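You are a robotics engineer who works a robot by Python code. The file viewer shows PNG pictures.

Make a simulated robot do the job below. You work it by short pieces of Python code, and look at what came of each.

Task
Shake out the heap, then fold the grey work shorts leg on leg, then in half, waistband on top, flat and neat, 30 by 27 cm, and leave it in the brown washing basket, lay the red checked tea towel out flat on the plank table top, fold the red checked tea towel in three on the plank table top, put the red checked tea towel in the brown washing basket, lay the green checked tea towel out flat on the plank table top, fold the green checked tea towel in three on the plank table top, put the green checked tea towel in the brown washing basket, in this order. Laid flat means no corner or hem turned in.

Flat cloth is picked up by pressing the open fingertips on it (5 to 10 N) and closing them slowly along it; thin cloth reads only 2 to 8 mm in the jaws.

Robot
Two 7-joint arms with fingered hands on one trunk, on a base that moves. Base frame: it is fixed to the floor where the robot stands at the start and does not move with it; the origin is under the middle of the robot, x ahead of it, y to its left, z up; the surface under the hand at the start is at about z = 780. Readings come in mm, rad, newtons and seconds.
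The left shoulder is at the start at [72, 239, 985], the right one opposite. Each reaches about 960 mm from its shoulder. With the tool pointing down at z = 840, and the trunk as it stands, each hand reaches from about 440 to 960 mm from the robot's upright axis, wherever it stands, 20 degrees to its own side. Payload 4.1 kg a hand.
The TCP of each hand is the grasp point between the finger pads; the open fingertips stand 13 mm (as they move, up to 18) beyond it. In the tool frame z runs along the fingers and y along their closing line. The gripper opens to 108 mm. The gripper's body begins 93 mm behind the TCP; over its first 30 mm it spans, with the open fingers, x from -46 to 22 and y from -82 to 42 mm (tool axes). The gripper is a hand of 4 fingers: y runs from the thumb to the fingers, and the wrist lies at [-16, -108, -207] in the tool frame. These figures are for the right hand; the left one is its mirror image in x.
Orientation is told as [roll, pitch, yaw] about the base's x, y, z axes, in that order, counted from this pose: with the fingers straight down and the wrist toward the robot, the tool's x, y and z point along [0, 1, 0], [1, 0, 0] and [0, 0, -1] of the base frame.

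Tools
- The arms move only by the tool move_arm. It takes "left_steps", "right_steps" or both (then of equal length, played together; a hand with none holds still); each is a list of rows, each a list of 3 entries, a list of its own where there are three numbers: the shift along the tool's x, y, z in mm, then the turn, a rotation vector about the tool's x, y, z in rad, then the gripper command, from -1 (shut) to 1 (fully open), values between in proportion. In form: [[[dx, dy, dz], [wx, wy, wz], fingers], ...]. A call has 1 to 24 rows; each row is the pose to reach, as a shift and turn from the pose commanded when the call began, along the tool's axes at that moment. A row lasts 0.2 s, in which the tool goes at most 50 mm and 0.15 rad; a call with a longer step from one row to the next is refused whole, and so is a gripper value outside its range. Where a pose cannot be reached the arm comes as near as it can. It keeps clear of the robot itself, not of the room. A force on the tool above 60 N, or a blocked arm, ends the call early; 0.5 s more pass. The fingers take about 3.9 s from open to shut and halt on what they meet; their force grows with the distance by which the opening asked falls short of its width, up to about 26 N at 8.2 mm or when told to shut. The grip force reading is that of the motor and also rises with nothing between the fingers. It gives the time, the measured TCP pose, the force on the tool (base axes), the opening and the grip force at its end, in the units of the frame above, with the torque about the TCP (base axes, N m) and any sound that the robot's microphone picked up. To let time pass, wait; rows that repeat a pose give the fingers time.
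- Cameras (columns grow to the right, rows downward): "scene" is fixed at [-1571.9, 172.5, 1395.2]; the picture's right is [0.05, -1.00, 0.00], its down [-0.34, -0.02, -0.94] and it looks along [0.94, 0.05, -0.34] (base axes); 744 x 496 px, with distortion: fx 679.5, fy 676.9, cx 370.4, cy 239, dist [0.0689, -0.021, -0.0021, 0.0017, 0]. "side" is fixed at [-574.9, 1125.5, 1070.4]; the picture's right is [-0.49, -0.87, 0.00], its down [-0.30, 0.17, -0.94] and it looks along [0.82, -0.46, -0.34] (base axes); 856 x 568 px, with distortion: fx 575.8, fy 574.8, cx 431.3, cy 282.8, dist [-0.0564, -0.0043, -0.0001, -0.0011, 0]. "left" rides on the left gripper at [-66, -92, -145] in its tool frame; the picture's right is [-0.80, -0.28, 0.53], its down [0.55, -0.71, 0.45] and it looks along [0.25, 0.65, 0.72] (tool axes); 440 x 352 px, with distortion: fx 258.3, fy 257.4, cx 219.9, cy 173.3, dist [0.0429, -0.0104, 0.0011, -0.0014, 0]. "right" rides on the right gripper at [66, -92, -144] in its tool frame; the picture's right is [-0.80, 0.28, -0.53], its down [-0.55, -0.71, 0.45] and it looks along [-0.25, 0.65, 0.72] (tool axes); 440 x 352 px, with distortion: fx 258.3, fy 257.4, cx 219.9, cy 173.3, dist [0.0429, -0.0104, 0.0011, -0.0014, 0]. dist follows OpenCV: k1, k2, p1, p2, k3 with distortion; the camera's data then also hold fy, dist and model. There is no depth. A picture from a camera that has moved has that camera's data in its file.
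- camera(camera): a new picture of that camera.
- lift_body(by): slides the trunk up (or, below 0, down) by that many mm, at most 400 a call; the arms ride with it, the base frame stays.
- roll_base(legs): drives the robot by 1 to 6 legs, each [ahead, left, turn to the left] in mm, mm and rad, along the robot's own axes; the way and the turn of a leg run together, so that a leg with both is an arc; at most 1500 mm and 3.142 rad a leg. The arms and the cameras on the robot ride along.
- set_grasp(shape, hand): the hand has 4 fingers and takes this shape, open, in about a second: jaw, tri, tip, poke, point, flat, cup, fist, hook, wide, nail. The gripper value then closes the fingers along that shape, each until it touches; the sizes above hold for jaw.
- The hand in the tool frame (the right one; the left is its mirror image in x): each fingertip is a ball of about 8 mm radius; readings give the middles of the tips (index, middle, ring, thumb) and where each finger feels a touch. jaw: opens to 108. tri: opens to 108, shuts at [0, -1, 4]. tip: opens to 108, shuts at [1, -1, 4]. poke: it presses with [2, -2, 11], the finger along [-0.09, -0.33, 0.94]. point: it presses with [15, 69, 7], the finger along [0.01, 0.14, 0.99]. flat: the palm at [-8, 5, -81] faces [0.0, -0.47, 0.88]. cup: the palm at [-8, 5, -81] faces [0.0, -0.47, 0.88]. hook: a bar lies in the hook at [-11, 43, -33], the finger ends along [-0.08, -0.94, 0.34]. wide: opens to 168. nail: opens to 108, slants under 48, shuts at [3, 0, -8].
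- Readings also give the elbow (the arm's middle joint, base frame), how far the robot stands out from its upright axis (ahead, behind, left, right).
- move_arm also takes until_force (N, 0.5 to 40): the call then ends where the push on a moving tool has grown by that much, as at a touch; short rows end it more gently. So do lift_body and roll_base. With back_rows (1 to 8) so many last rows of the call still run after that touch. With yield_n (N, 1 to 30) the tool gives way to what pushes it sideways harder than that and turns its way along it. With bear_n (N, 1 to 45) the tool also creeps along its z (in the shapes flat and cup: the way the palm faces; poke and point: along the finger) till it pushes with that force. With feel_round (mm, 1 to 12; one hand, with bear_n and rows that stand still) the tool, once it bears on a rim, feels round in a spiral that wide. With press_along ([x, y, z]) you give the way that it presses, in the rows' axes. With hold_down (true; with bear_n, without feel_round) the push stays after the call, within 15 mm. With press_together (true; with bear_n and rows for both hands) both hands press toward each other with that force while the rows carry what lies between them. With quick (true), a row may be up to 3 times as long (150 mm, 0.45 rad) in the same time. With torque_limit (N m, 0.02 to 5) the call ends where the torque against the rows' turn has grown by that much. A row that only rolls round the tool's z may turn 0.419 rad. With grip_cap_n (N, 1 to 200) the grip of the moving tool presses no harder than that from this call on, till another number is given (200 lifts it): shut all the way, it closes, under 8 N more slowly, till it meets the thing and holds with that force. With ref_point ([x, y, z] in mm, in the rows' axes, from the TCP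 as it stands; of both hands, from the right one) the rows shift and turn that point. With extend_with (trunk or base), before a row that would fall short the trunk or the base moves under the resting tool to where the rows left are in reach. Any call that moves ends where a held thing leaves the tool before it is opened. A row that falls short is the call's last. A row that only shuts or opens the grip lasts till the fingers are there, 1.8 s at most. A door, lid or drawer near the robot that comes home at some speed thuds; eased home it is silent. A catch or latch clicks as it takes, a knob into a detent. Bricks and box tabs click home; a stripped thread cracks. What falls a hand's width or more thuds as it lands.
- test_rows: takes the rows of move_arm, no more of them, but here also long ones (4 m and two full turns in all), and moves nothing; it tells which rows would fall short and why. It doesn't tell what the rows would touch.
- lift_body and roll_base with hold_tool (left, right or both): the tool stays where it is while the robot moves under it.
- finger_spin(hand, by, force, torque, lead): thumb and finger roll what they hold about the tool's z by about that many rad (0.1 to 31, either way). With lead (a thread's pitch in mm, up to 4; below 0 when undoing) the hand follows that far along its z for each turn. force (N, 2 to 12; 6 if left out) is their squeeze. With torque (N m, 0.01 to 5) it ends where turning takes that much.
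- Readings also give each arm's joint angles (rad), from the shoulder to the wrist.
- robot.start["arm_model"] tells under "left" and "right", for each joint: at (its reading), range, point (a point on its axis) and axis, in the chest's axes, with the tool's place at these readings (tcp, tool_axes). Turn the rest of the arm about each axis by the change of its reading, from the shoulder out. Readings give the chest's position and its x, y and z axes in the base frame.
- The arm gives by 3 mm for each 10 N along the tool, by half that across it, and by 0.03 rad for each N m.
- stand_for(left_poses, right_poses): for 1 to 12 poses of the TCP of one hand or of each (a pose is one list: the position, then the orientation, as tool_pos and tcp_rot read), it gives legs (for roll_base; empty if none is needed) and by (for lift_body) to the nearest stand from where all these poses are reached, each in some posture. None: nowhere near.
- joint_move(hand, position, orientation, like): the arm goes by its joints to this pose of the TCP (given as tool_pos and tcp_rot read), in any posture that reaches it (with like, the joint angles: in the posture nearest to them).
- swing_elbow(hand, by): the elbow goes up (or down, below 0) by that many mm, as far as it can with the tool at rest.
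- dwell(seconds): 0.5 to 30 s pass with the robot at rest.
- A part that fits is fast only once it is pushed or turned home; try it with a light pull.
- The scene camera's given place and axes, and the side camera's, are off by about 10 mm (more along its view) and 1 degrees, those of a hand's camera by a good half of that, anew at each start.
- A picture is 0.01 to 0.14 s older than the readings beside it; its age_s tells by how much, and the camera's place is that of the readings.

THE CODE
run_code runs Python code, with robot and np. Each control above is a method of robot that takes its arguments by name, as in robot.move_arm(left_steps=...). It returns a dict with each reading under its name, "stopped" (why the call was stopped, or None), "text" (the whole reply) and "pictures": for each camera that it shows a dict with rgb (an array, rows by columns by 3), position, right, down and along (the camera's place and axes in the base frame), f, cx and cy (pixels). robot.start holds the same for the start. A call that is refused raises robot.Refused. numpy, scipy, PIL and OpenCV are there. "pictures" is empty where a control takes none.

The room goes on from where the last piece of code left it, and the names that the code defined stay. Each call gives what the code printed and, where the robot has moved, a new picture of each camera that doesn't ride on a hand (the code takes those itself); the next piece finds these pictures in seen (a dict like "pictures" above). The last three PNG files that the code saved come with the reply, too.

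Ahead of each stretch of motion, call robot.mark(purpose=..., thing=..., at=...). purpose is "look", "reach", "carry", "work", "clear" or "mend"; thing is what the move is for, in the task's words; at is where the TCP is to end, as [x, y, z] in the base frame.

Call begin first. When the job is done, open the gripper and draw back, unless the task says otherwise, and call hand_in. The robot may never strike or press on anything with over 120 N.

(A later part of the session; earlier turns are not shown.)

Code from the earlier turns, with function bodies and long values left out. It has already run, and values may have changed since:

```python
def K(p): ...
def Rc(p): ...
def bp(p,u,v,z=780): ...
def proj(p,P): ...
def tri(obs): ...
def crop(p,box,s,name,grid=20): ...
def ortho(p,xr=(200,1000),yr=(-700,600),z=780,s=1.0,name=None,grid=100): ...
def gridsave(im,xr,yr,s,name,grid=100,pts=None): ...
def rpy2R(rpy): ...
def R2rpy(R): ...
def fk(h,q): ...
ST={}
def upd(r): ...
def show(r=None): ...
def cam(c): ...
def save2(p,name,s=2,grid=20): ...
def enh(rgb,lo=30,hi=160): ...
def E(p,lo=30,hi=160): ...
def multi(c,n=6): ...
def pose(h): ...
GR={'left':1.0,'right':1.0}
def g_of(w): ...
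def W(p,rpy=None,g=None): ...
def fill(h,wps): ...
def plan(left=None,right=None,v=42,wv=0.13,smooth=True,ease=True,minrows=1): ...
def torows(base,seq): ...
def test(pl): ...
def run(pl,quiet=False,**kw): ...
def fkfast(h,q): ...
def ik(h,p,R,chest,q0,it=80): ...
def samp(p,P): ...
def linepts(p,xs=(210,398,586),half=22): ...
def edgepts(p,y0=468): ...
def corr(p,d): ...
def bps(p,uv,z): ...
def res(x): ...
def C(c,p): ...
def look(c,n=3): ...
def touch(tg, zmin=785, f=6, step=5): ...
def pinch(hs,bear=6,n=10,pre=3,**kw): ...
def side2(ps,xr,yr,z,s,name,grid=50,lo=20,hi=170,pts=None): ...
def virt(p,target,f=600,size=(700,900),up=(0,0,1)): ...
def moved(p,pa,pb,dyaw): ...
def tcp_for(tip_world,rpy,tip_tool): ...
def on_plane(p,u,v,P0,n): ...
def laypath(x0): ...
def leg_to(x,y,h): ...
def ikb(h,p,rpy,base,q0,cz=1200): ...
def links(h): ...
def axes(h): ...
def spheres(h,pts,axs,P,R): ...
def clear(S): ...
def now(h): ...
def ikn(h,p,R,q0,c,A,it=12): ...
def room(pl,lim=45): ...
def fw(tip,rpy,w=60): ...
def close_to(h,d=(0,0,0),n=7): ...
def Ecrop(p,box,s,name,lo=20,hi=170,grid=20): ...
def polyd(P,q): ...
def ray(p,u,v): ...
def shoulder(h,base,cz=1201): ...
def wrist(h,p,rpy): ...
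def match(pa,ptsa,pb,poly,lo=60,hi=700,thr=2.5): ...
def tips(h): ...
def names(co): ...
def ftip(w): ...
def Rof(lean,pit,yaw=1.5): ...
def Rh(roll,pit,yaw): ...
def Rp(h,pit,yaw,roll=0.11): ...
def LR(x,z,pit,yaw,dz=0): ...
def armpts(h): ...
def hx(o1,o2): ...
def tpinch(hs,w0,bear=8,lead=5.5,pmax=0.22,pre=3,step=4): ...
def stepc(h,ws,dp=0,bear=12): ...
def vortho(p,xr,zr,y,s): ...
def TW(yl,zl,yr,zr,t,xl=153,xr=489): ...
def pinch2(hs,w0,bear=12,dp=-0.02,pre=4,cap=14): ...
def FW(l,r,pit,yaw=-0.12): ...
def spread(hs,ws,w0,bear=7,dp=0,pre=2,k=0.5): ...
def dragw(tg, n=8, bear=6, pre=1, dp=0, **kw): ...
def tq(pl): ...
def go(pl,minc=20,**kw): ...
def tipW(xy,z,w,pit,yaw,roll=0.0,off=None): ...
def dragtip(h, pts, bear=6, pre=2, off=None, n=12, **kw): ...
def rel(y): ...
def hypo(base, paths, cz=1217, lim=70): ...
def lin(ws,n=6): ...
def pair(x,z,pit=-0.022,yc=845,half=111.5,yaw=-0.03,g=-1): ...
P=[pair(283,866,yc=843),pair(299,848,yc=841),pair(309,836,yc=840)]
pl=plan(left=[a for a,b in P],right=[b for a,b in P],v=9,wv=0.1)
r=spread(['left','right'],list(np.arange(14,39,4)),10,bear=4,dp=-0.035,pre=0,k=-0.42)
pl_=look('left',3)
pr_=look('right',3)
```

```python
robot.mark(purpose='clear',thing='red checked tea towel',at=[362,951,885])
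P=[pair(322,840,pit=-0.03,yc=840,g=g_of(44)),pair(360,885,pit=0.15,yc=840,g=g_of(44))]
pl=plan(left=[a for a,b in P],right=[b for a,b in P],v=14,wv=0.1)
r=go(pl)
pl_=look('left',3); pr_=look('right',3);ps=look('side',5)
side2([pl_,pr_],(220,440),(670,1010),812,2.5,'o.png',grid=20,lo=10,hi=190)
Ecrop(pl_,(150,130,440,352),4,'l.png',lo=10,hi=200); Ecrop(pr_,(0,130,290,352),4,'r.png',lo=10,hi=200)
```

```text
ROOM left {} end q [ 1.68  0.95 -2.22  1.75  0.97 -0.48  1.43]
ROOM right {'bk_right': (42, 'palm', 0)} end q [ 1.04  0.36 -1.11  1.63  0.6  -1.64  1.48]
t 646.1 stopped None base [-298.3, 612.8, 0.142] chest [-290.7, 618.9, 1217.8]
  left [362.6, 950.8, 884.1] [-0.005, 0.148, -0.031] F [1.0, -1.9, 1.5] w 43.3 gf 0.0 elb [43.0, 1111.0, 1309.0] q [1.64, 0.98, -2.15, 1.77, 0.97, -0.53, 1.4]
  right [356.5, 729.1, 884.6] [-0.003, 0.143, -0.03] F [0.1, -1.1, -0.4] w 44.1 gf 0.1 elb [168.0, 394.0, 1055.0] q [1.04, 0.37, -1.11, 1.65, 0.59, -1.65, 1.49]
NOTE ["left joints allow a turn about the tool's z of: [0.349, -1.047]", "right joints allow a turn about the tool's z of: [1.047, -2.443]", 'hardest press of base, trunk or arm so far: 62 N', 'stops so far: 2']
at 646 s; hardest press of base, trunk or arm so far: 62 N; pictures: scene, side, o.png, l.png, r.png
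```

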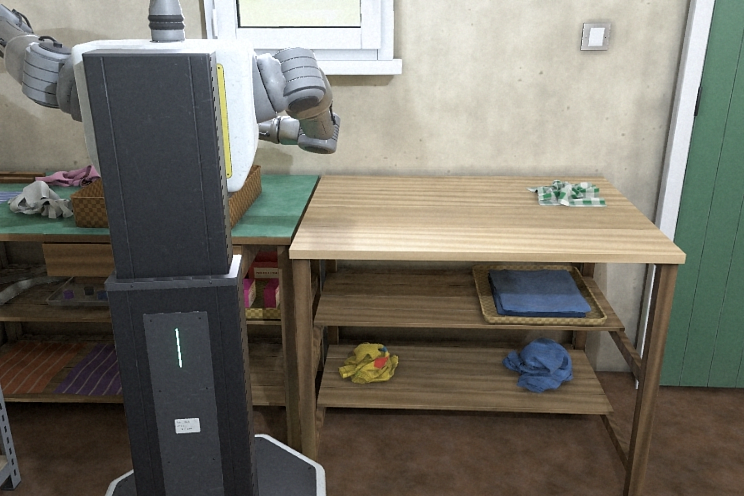

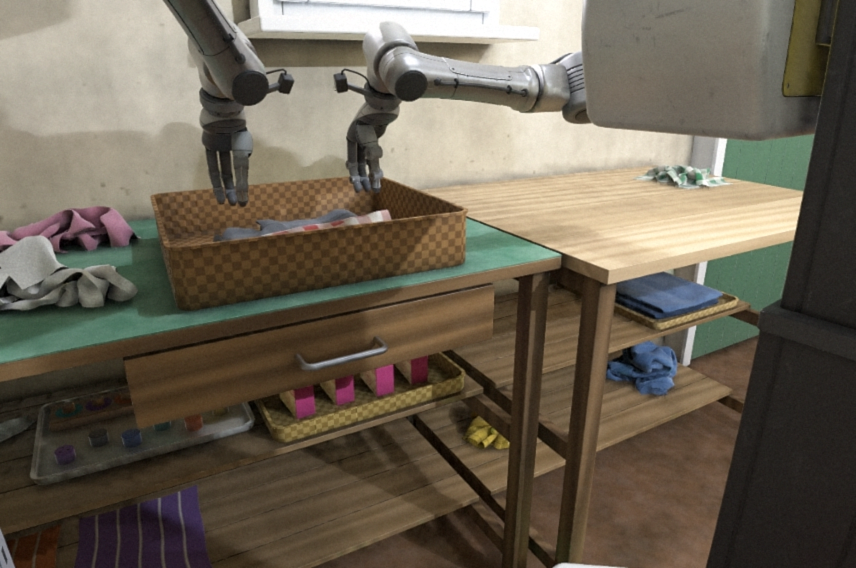

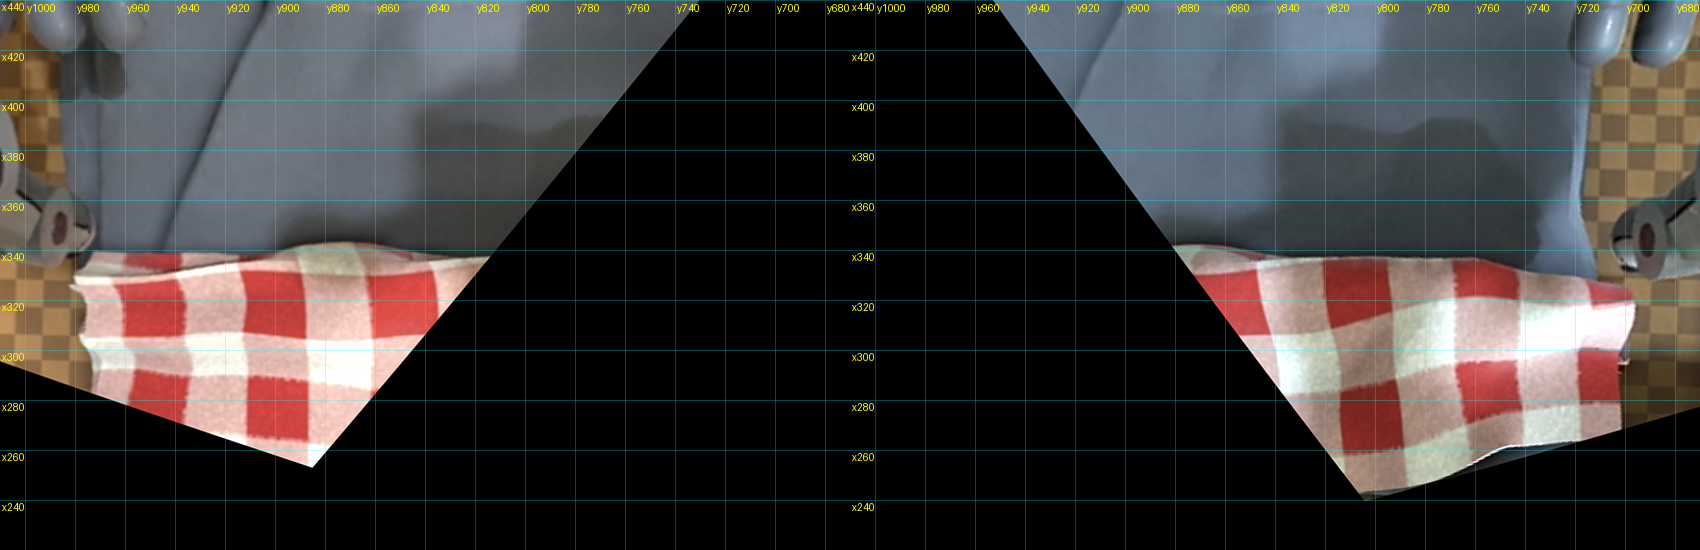

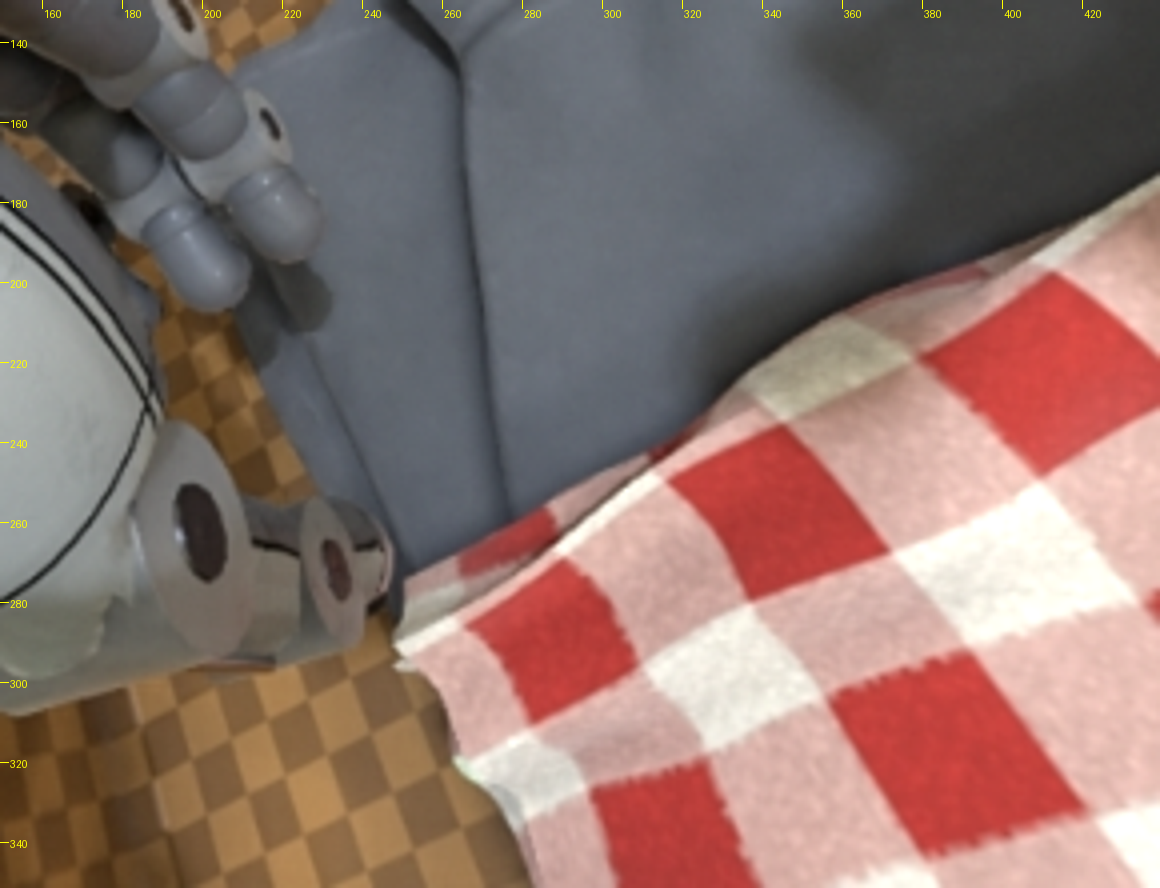

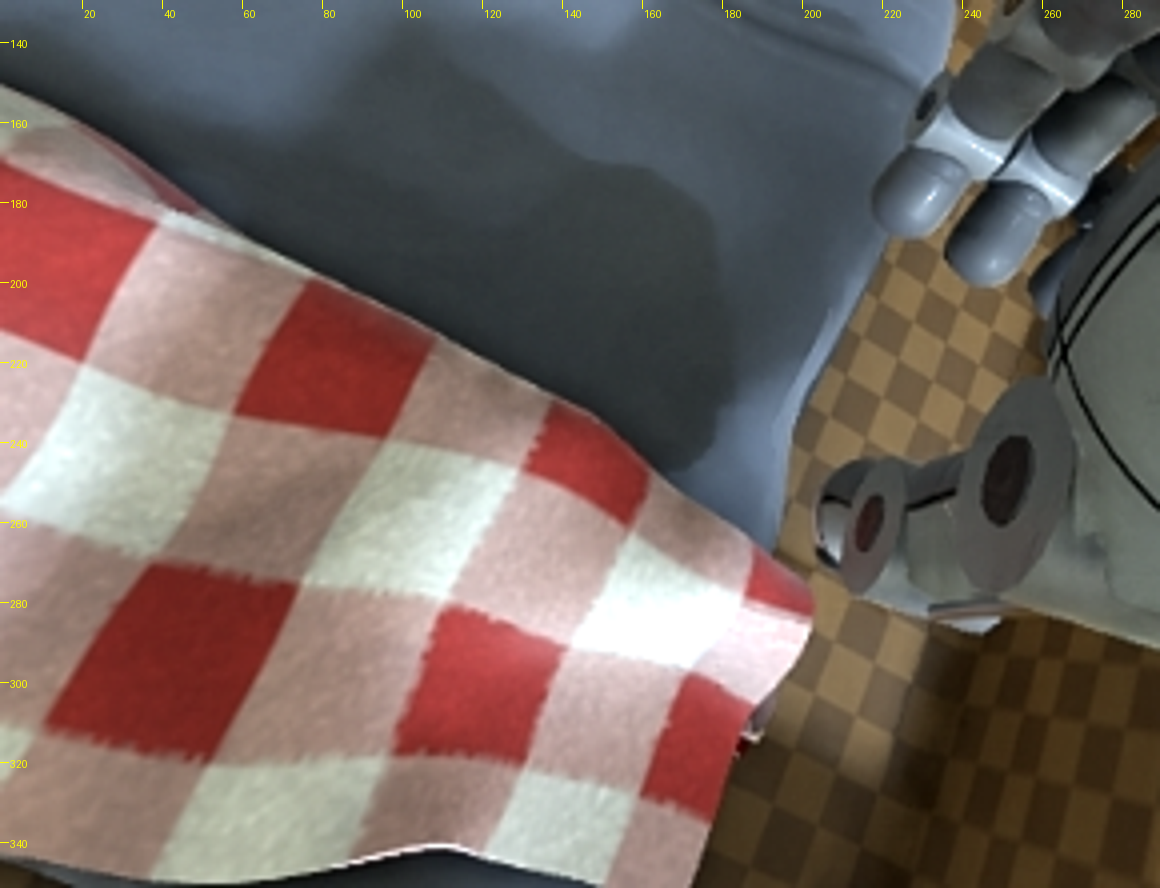

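```python
robot.mark(purpose='mend',thing='red checked tea towel',at=[326,948,817])
wl=[W([334,948,850],[0,0.1,-0.03],g_of(38)),W([327,948,817],[0,0.08,-0.03],g_of(34))]
wr=[W([324,729,856],[0,0.12,-0.03],g_of(44)),W([315,729,824],[0,0.1,-0.03],g_of(44))]
pl=plan(left=wl,right=wr,v=11,wv=0.1)
r=go(pl,quiet=True)
if r is not None:
    ws=[38,33,28,23,18,13]
    rows=lambda k:[[[0,0,0],[0,0,0],g_of(min(w,k))] for w in ws]+[[[0,0,0],[0,0,0],-1.0]]*4
    r=upd(robot.move_arm(left_steps=rows(30),right_steps=rows(44),grip_cap_n=14));GR['left']=GR['right']=-1.;show()
    pl_=look('left',3); pr_=look('right',3)
    save2(pl_,'l.png',2); save2(pr_,'r.png',2)
```

```text
ROOM left {} end q [ 1.39  1.01 -2.04  1.8   0.55 -0.6   1.63]
ROOM right {} end q [ 0.94  0.35 -1.22  1.7   0.44 -1.62  1.58]
NOTE ["left joints allow a turn about the tool's z of: [2.269, -1.047]", "right joints allow a turn about the tool's z of: [1.745, -2.967]", 'hardest press of base, trunk or arm so far: 62 N', 'stops so far: 2']
t 653.4 stopped None base [-298.3, 612.8, 0.142] chest [-291.2, 618.9, 1218.2]
  left [326.6, 948.3, 816.9] [0.002, 0.087, -0.031] F [-0.5, 0.3, 4.0] w 6.4 gf 13.7 elb [24.0, 1141.0, 1241.0] q [1.4, 1.02, -2.04, 1.81, 0.56, -0.6, 1.63]
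  right [315.0, 728.7, 824.7] [0.003, 0.103, -0.03] F [0.3, -0.5, 1.6] w 12.3 gf 14.3 elb [142.0, 384.0, 1012.0] q [0.92, 0.35, -1.2, 1.71, 0.43, -1.62, 1.57]
at 653 s; hardest press of base, trunk or arm so far: 62 N; pictures: scene, side, l.png, r.png
```

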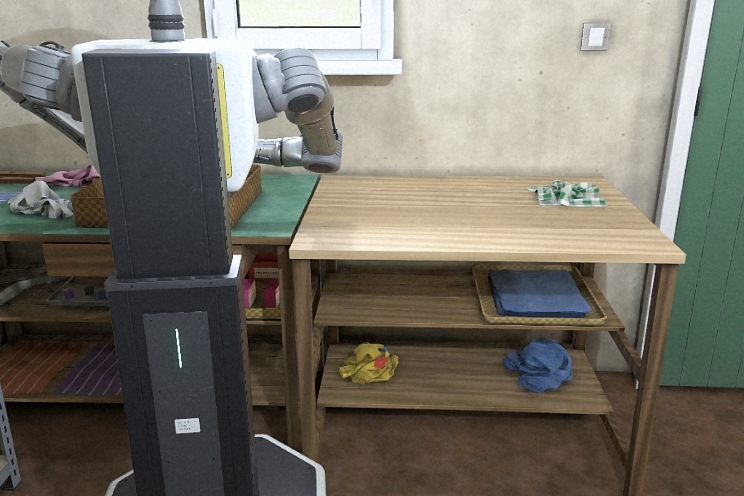

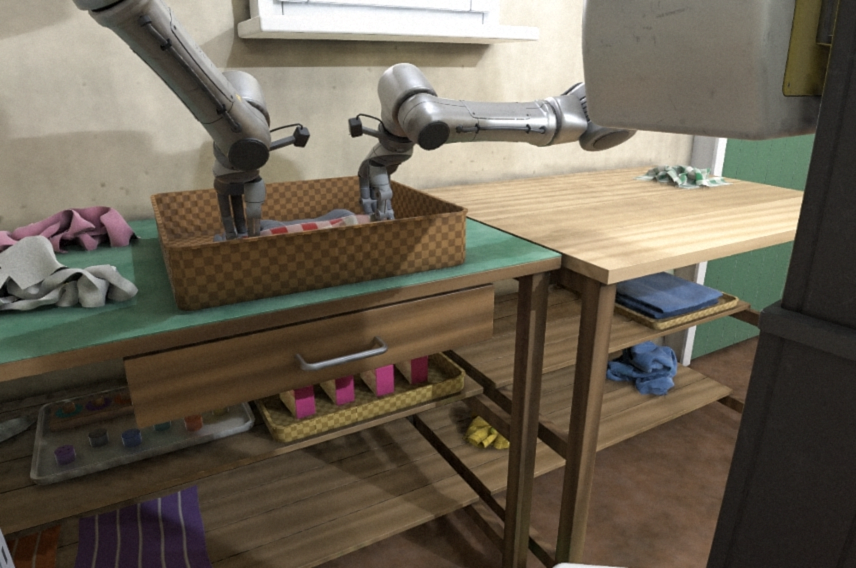

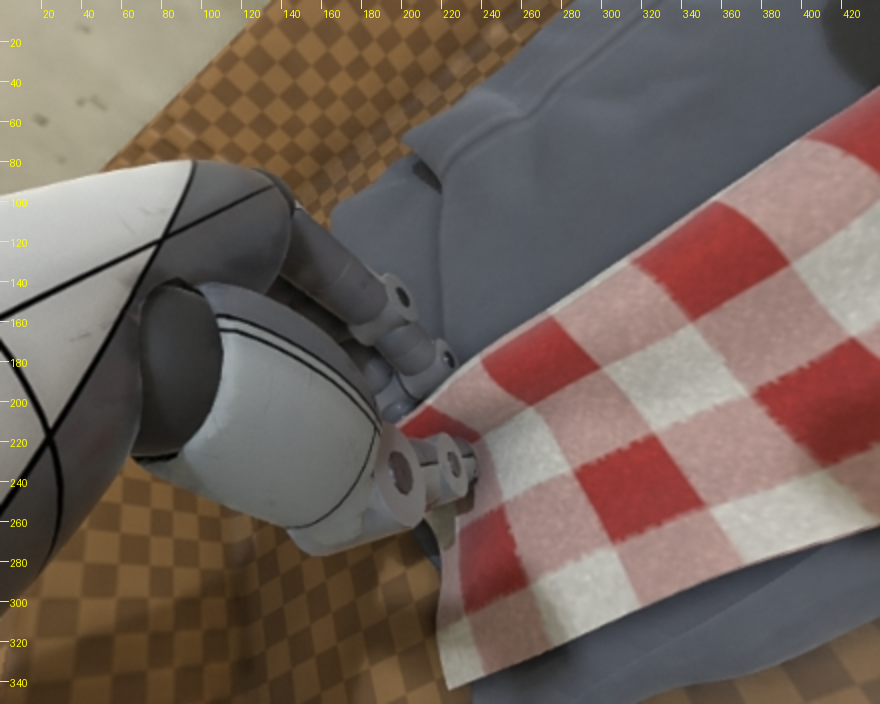

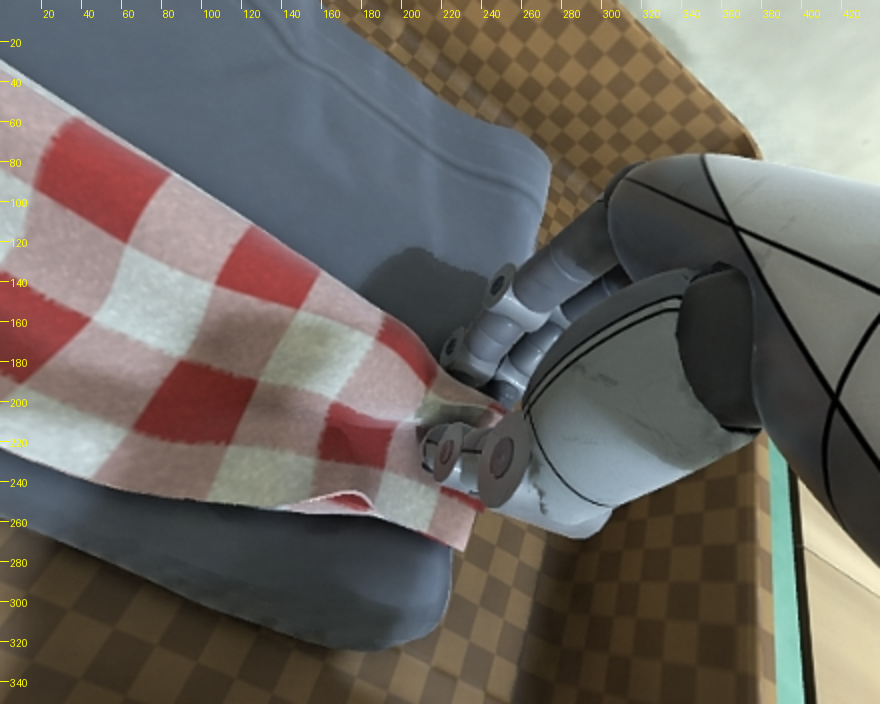

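```python
robot.mark(purpose='mend',thing='red checked tea towel',at=[328,948,818])
wl=[W([332,948,842],[0,-0.08,-0.03],-1),W([368,947,844],[0,-0.35,-0.03],-1),W([358,947,827],[0,-0.3,-0.03],-1),W([330,948,818],[0,-0.04,-0.03],-1)]
wr=[W([321,727,852],[0,-0.08,-0.03],-1),W([359,726,853],[0,-0.35,-0.03],-1),W([349,726,832],[0,-0.3,-0.03],-1),W([321,727,821],[0,-0.04,-0.03],-1)]
pl=plan(left=wl,right=wr,v=9,wv=0.07)
r=go(pl)
pl_=look('left',3); pr_=look('right',3)
side2([pl_,pr_],(220,440),(670,1010),810,2.5,'o.png',grid=20,lo=10,hi=190)
save2(pl_,'l.png',2); save2(pr_,'r.png',2)
```

```text
ROOM left {'bk_near': (18, 'wrist', 9)} end q [ 1.28  1.05 -1.94  1.82  0.3  -0.64  1.75]
ROOM right {'bk_near': (24, 'wrist', 9), 'bk_right': (33, 'fore', 9)} end q [ 0.91  0.36 -1.28  1.71  0.27 -1.6   1.64]
NOT RUN TEST 15 rows: every row is in reach 18
at 653 s; hardest press of base, trunk or arm so far: 62 N; pictures: scene, side, o.png, l.png, r.png
```

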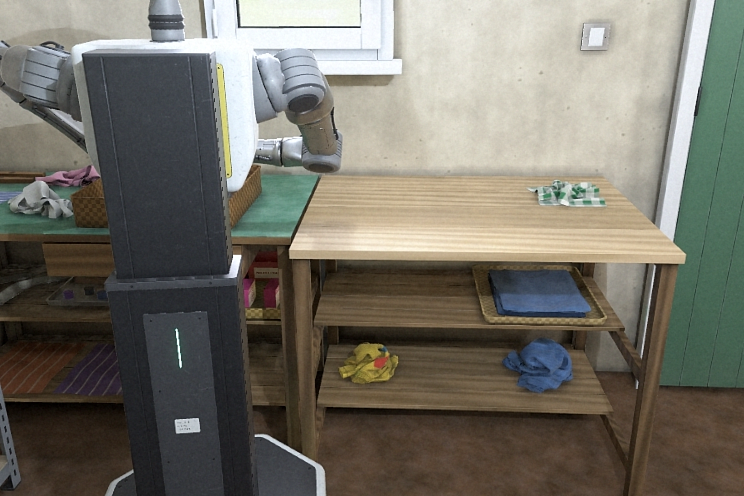

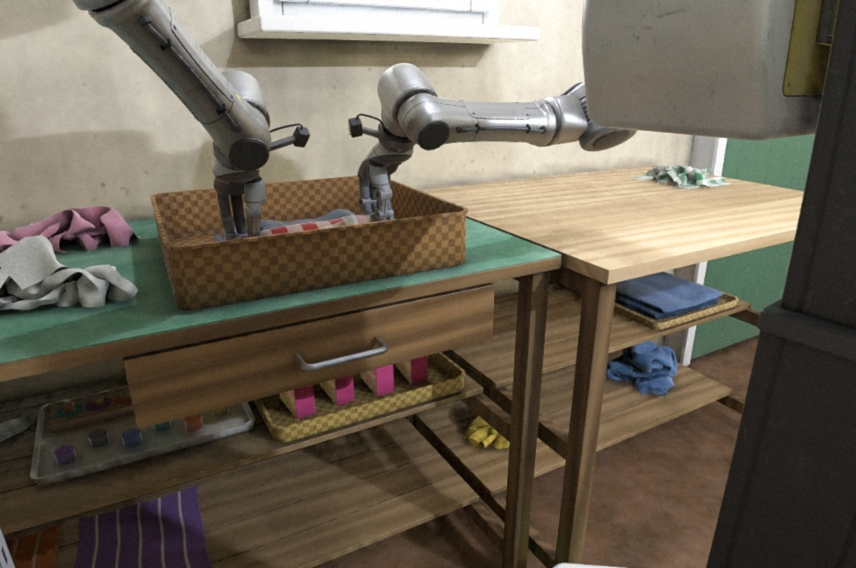

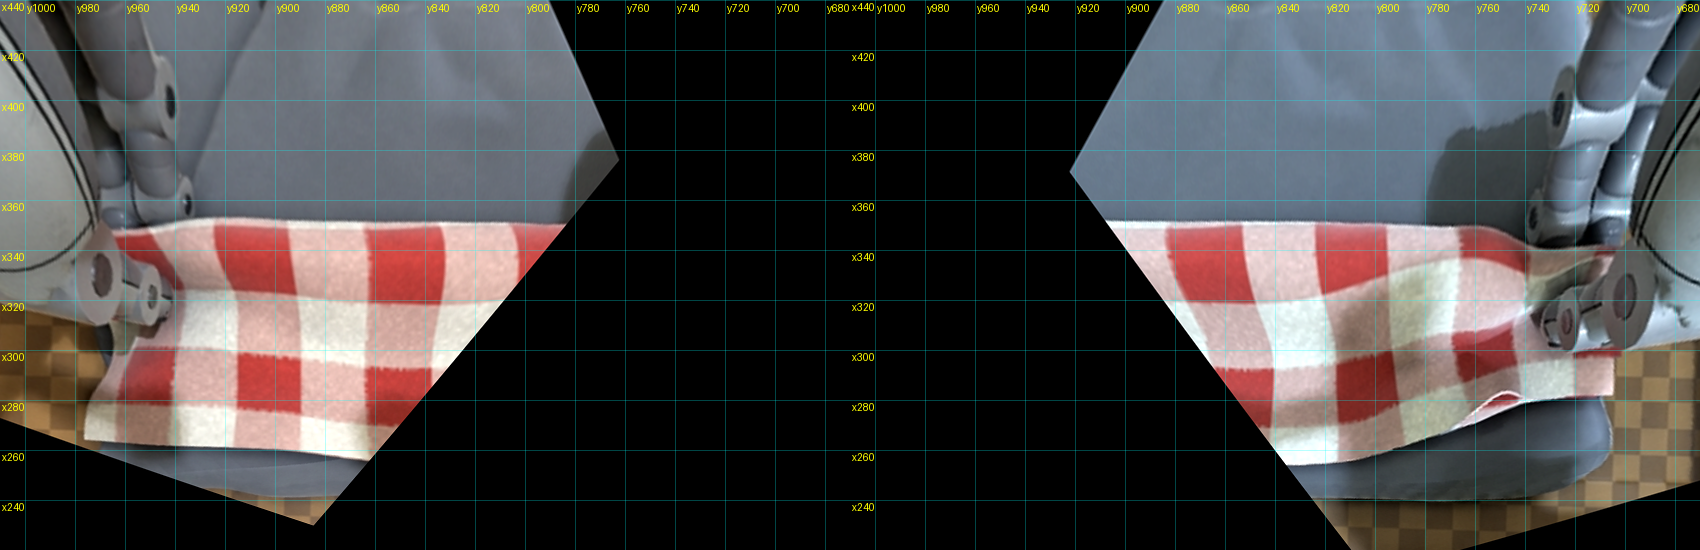

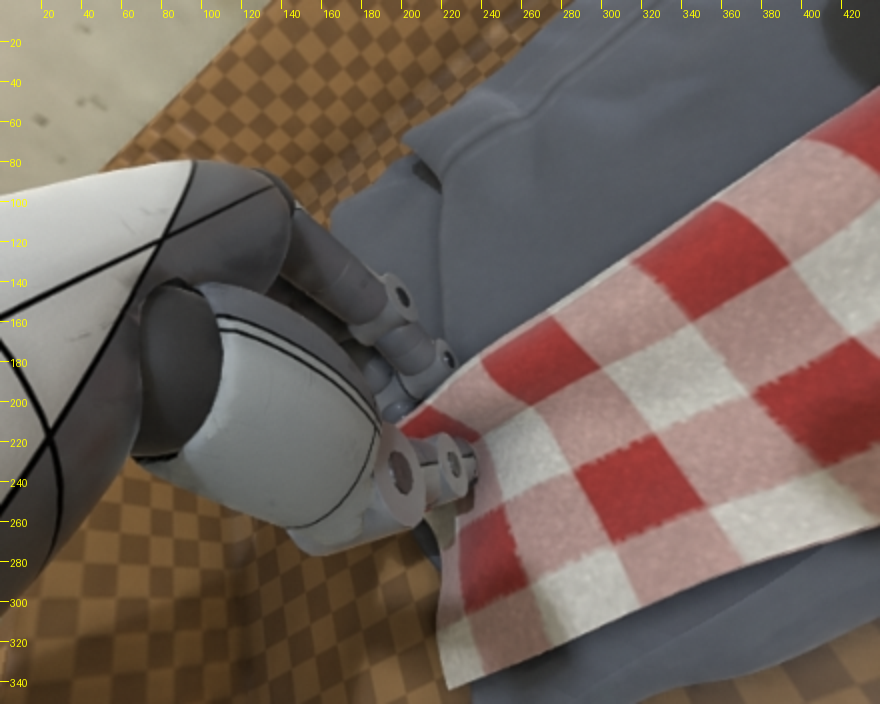

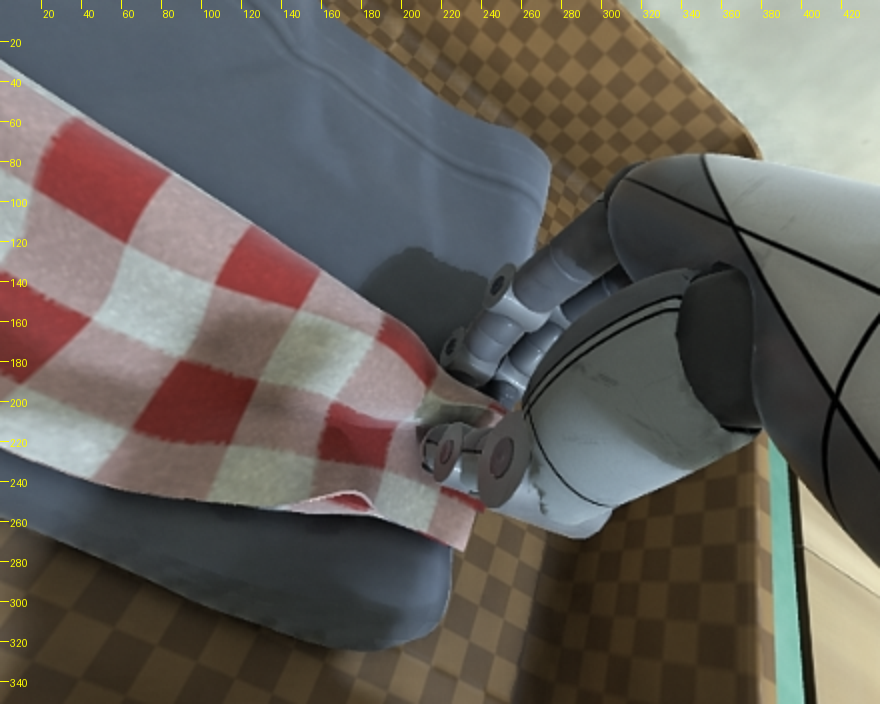

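```python
robot.mark(purpose='mend',thing='red checked tea towel',at=[327,948,828])
def regrip(w1,dz):
    return [[[0,0,0],[0,0,0],g_of(w1)],[[0,0,0],[0,0,0],g_of(w1)],[[0,0,-dz/2],[0,0,0],g_of(w1)],[[0,0,-dz],[0,0,0],g_of(w1)],[[0,0,-dz],[0,0,0],-1.0],[[0,0,-dz],[0,0,0],-1.0],[[0,0,-dz],[0,0,0],-1.0]]
r=upd(robot.move_arm(left_steps=regrip(15,11),right_steps=regrip(19,10)));show()
pl_=look('left',3); pr_=look('right',3)
save2(pl_,'l.png',2); save2(pr_,'r.png',2)
```

```text
t 657.2 stopped None base [-298.3, 612.8, 0.142] chest [-291.1, 618.9, 1218.2]
  left [327.9, 948.2, 827.9] [0.002, 0.087, -0.031] F [0.0, -2.6, -0.3] w 0.0 gf 13.9 elb [24.0, 1141.0, 1249.0] q [1.43, 1.02, -2.05, 1.83, 0.58, -0.61, 1.61]
  right [315.8, 728.7, 833.8] [0.003, 0.103, -0.028] F [0.3, -0.5, -0.8] w 0.0 gf 13.9 elb [144.0, 384.0, 1015.0] q [0.93, 0.35, -1.19, 1.72, 0.44, -1.64, 1.57]
at 657 s; hardest press of base, trunk or arm so far: 62 N; pictures: scene, side, l.png, r.png
```

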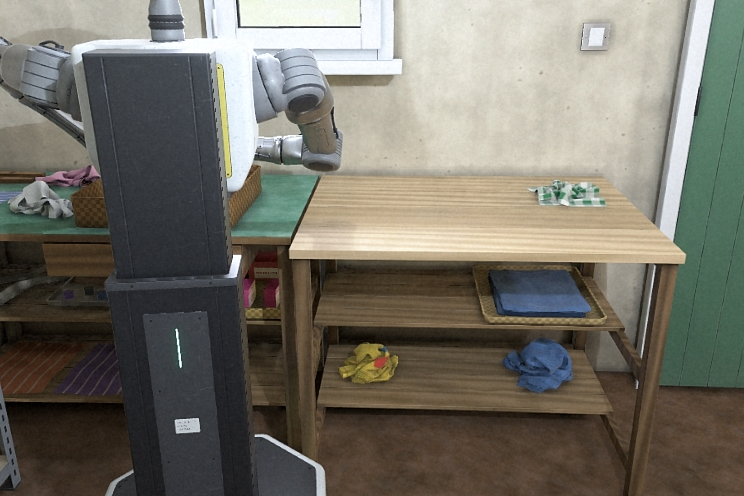

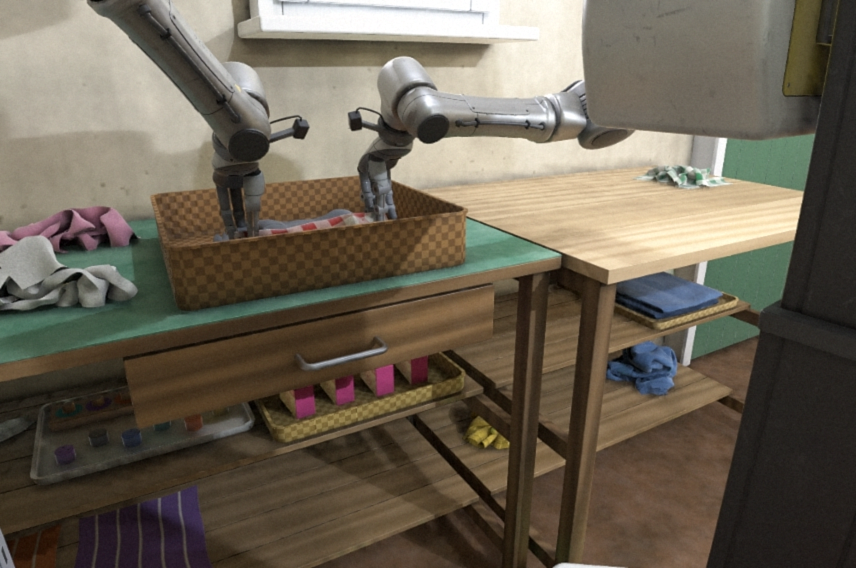

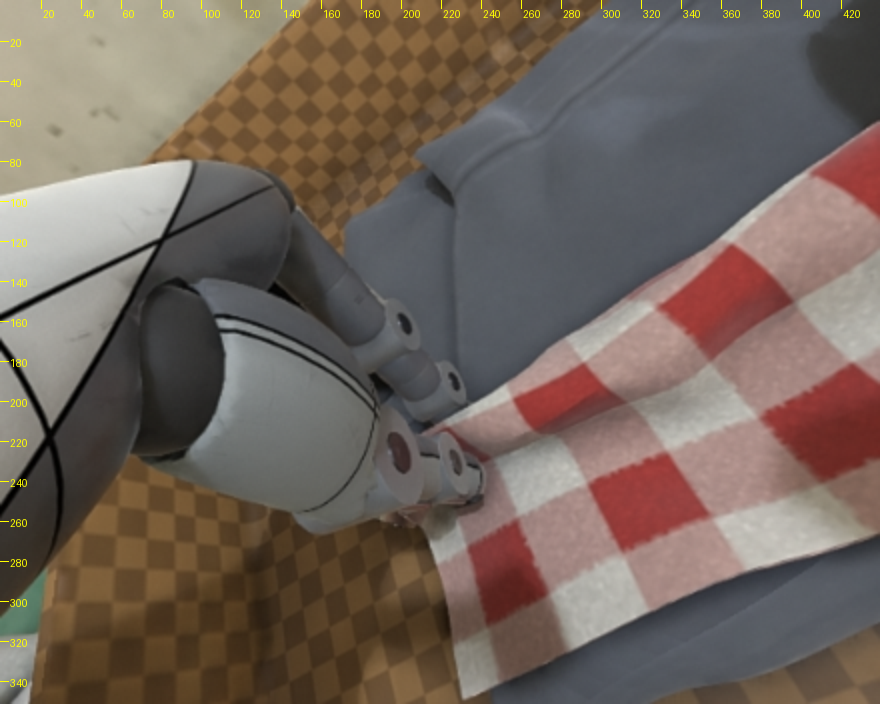

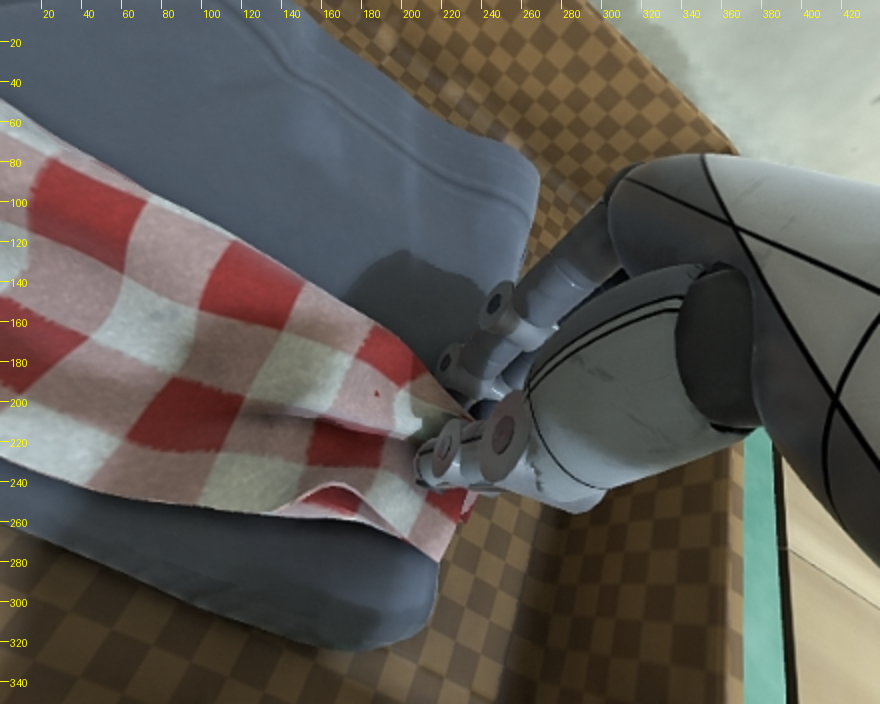

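```python
print(ST['left_fingertips'],ST['right_fingertips']);print(r['text'][-600:])
ps=look('side',6)
Ecrop(ps,(200,175,420,260),6,'s.png',lo=20,hi=230)
Ecrop(pl_,(160,150,340,320),5,'l.png',lo=10,hi=200); Ecrop(pr_,(110,140,290,310),5,'r.png',lo=10,hi=200)
```

```text
[[-8.0, 6.6, 5.4], [10.4, 6.5, 5.0], [27.8, 0.3, 0.0], [-0.5, -11.5, 4.6]] [[8.0, 7.6, 5.5], [-9.3, 6.6, 5.9], [-27.3, -0.3, -0.4], [0.0, -12.2, 5.3]]
-27.3, -0.3, -0.4], [0.0, -12.2, 5.3]]
right_joint angles: [0.932, 0.354, -1.19, 1.723, 0.44, -1.641, 1.567]
right_elbow: [144.0, 384.0, 1015.0]
left joints allow a turn about the tool's z of: [2.269, -1.047]
right joints allow a turn about the tool's z of: [1.571, -2.967]
trunk travel left (down, up): [-725.0, 215.0]
robot x, y, heading: [-298.3, 612.8, 0.142]
stands out: [720.0, 290.0, 560.0, 350.0]
chest position: [-291.1, 618.9, 1218.2]
chest axes: [[0.9898, 0.1426, -0.0045], [-0.1426, 0.9898, -0.0011], [0.0043, 0.0018, 1.0]]
hardest press of base, trunk or arm so far: 62 N
stops so far: 2
at 657 s; hardest press of base, trunk or arm so far: 62 N; pictures: s.png, l.png, r.png
```

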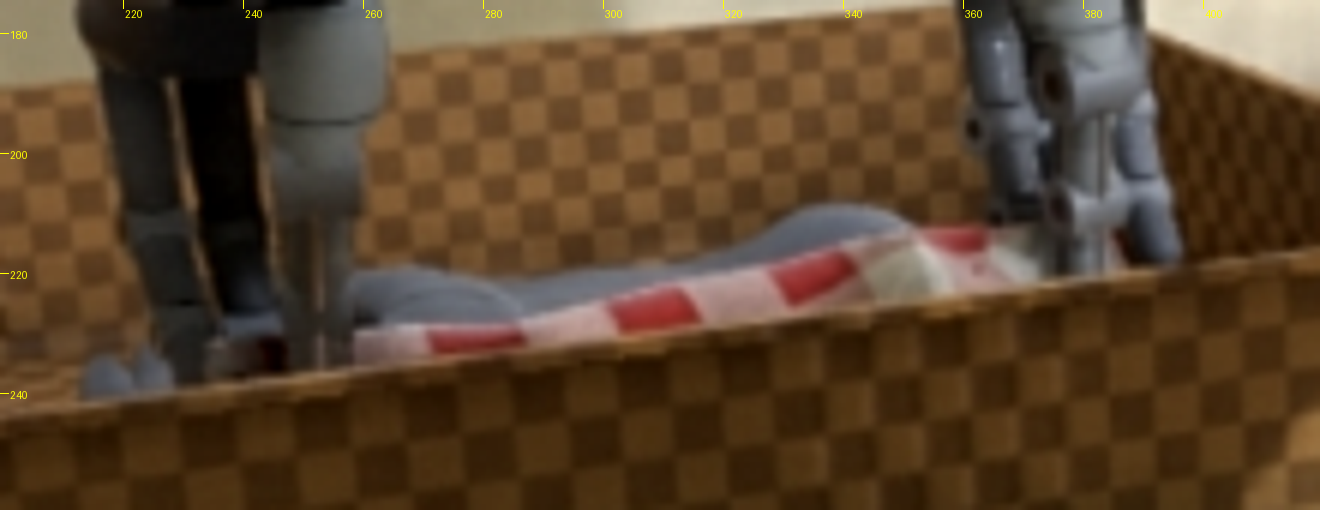

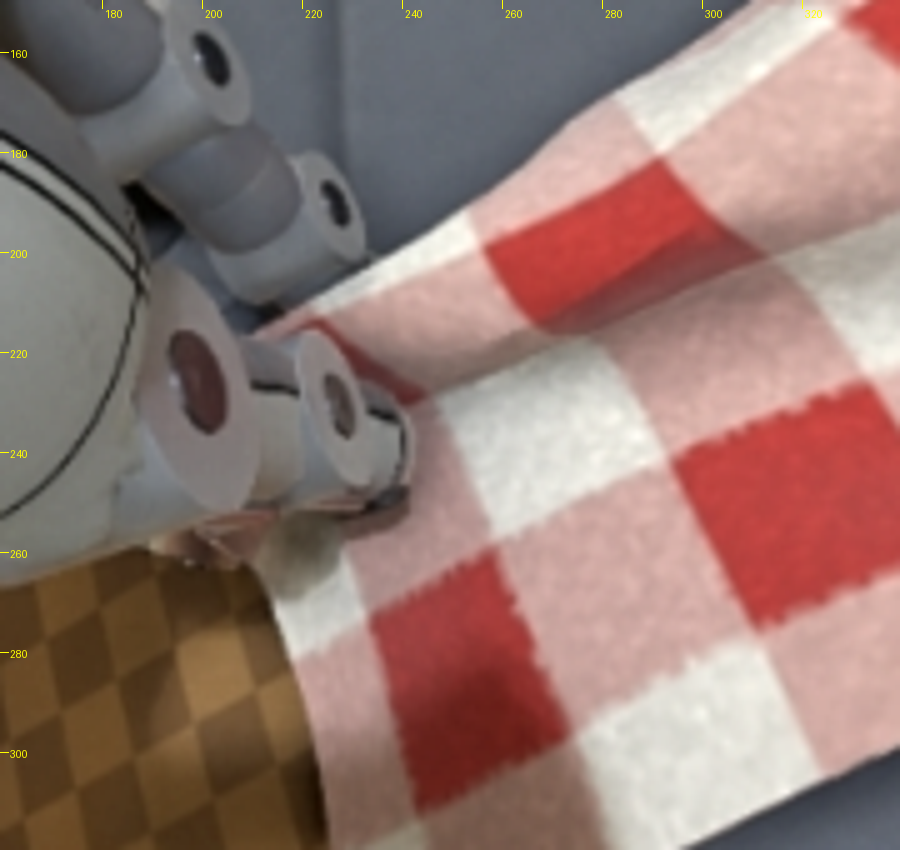

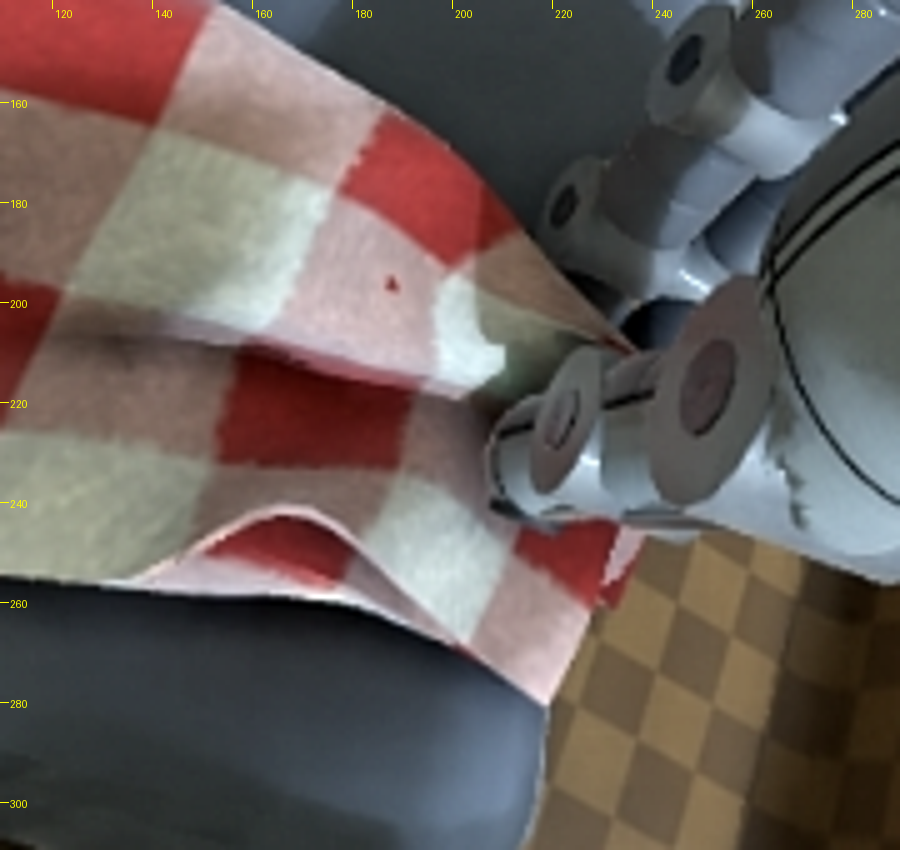

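```python
robot.mark(purpose='mend',thing='red checked tea towel',at=[358,946,817])
wl=[W([340,948,844],[0,-0.05,-0.03],-1),W([398,945,844],[0,-0.3,-0.03],-1),W([388,945,826],[0,-0.24,-0.03],-1),W([358,946,817],[0,-0.02,-0.03],-1)]
wr=[W([329,728,852],[0,-0.05,-0.03],-1),W([390,726,856],[0,-0.3,-0.03],-1),W([381,726,833],[0,-0.24,-0.03],-1),W([351,727,820],[0,-0.02,-0.03],-1)]
pl=plan(left=wl,right=wr,v=10,wv=0.07)
r=go(pl)
pl_=look('left',3); pr_=look('right',3)
side2([pl_,pr_],(220,480),(670,1010),810,2.5,'o.png',grid=20,lo=10,hi=190)
save2(pl_,'l.png',2); save2(pr_,'r.png',2)
```

```text
ROOM left {'bk_near': (25, 'fore', 11)} end q [ 1.33  0.99 -1.97  1.72  0.4  -0.59  1.7 ]
ROOM right {'bk_near': (31, 'wrist', 11), 'bk_right': (41, 'fore', 11)} end q [ 0.95  0.35 -1.26  1.62  0.32 -1.53  1.59]
t 660.9 stopped None base [-298.2, 612.8, 0.142] chest [-291.3, 618.7, 1218.5]
  left [358.3, 946.6, 818.1] [0.005, -0.023, -0.033] F [4.2, -0.6, 4.8] w 0.0 gf 14.3 elb [24.0, 1141.0, 1218.0] q [1.33, 1.0, -1.97, 1.74, 0.4, -0.6, 1.7]
  right [351.0, 727.4, 821.5] [-0.005, -0.021, -0.028] F [3.2, -0.2, 4.0] w 0.0 gf 14.1 elb [146.0, 385.0, 1018.0] q [0.95, 0.36, -1.26, 1.63, 0.32, -1.54, 1.59]
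NOTE ["left joints allow a turn about the tool's z of: [2.094, -1.047]", "right joints allow a turn about the tool's z of: [1.92, -1.396]", 'hardest press of base, trunk or arm so far: 62 N', 'stops so far: 2']
at 661 s; hardest press of base, trunk or arm so far: 62 N; pictures: scene, side, o.png, l.png, r.png
```

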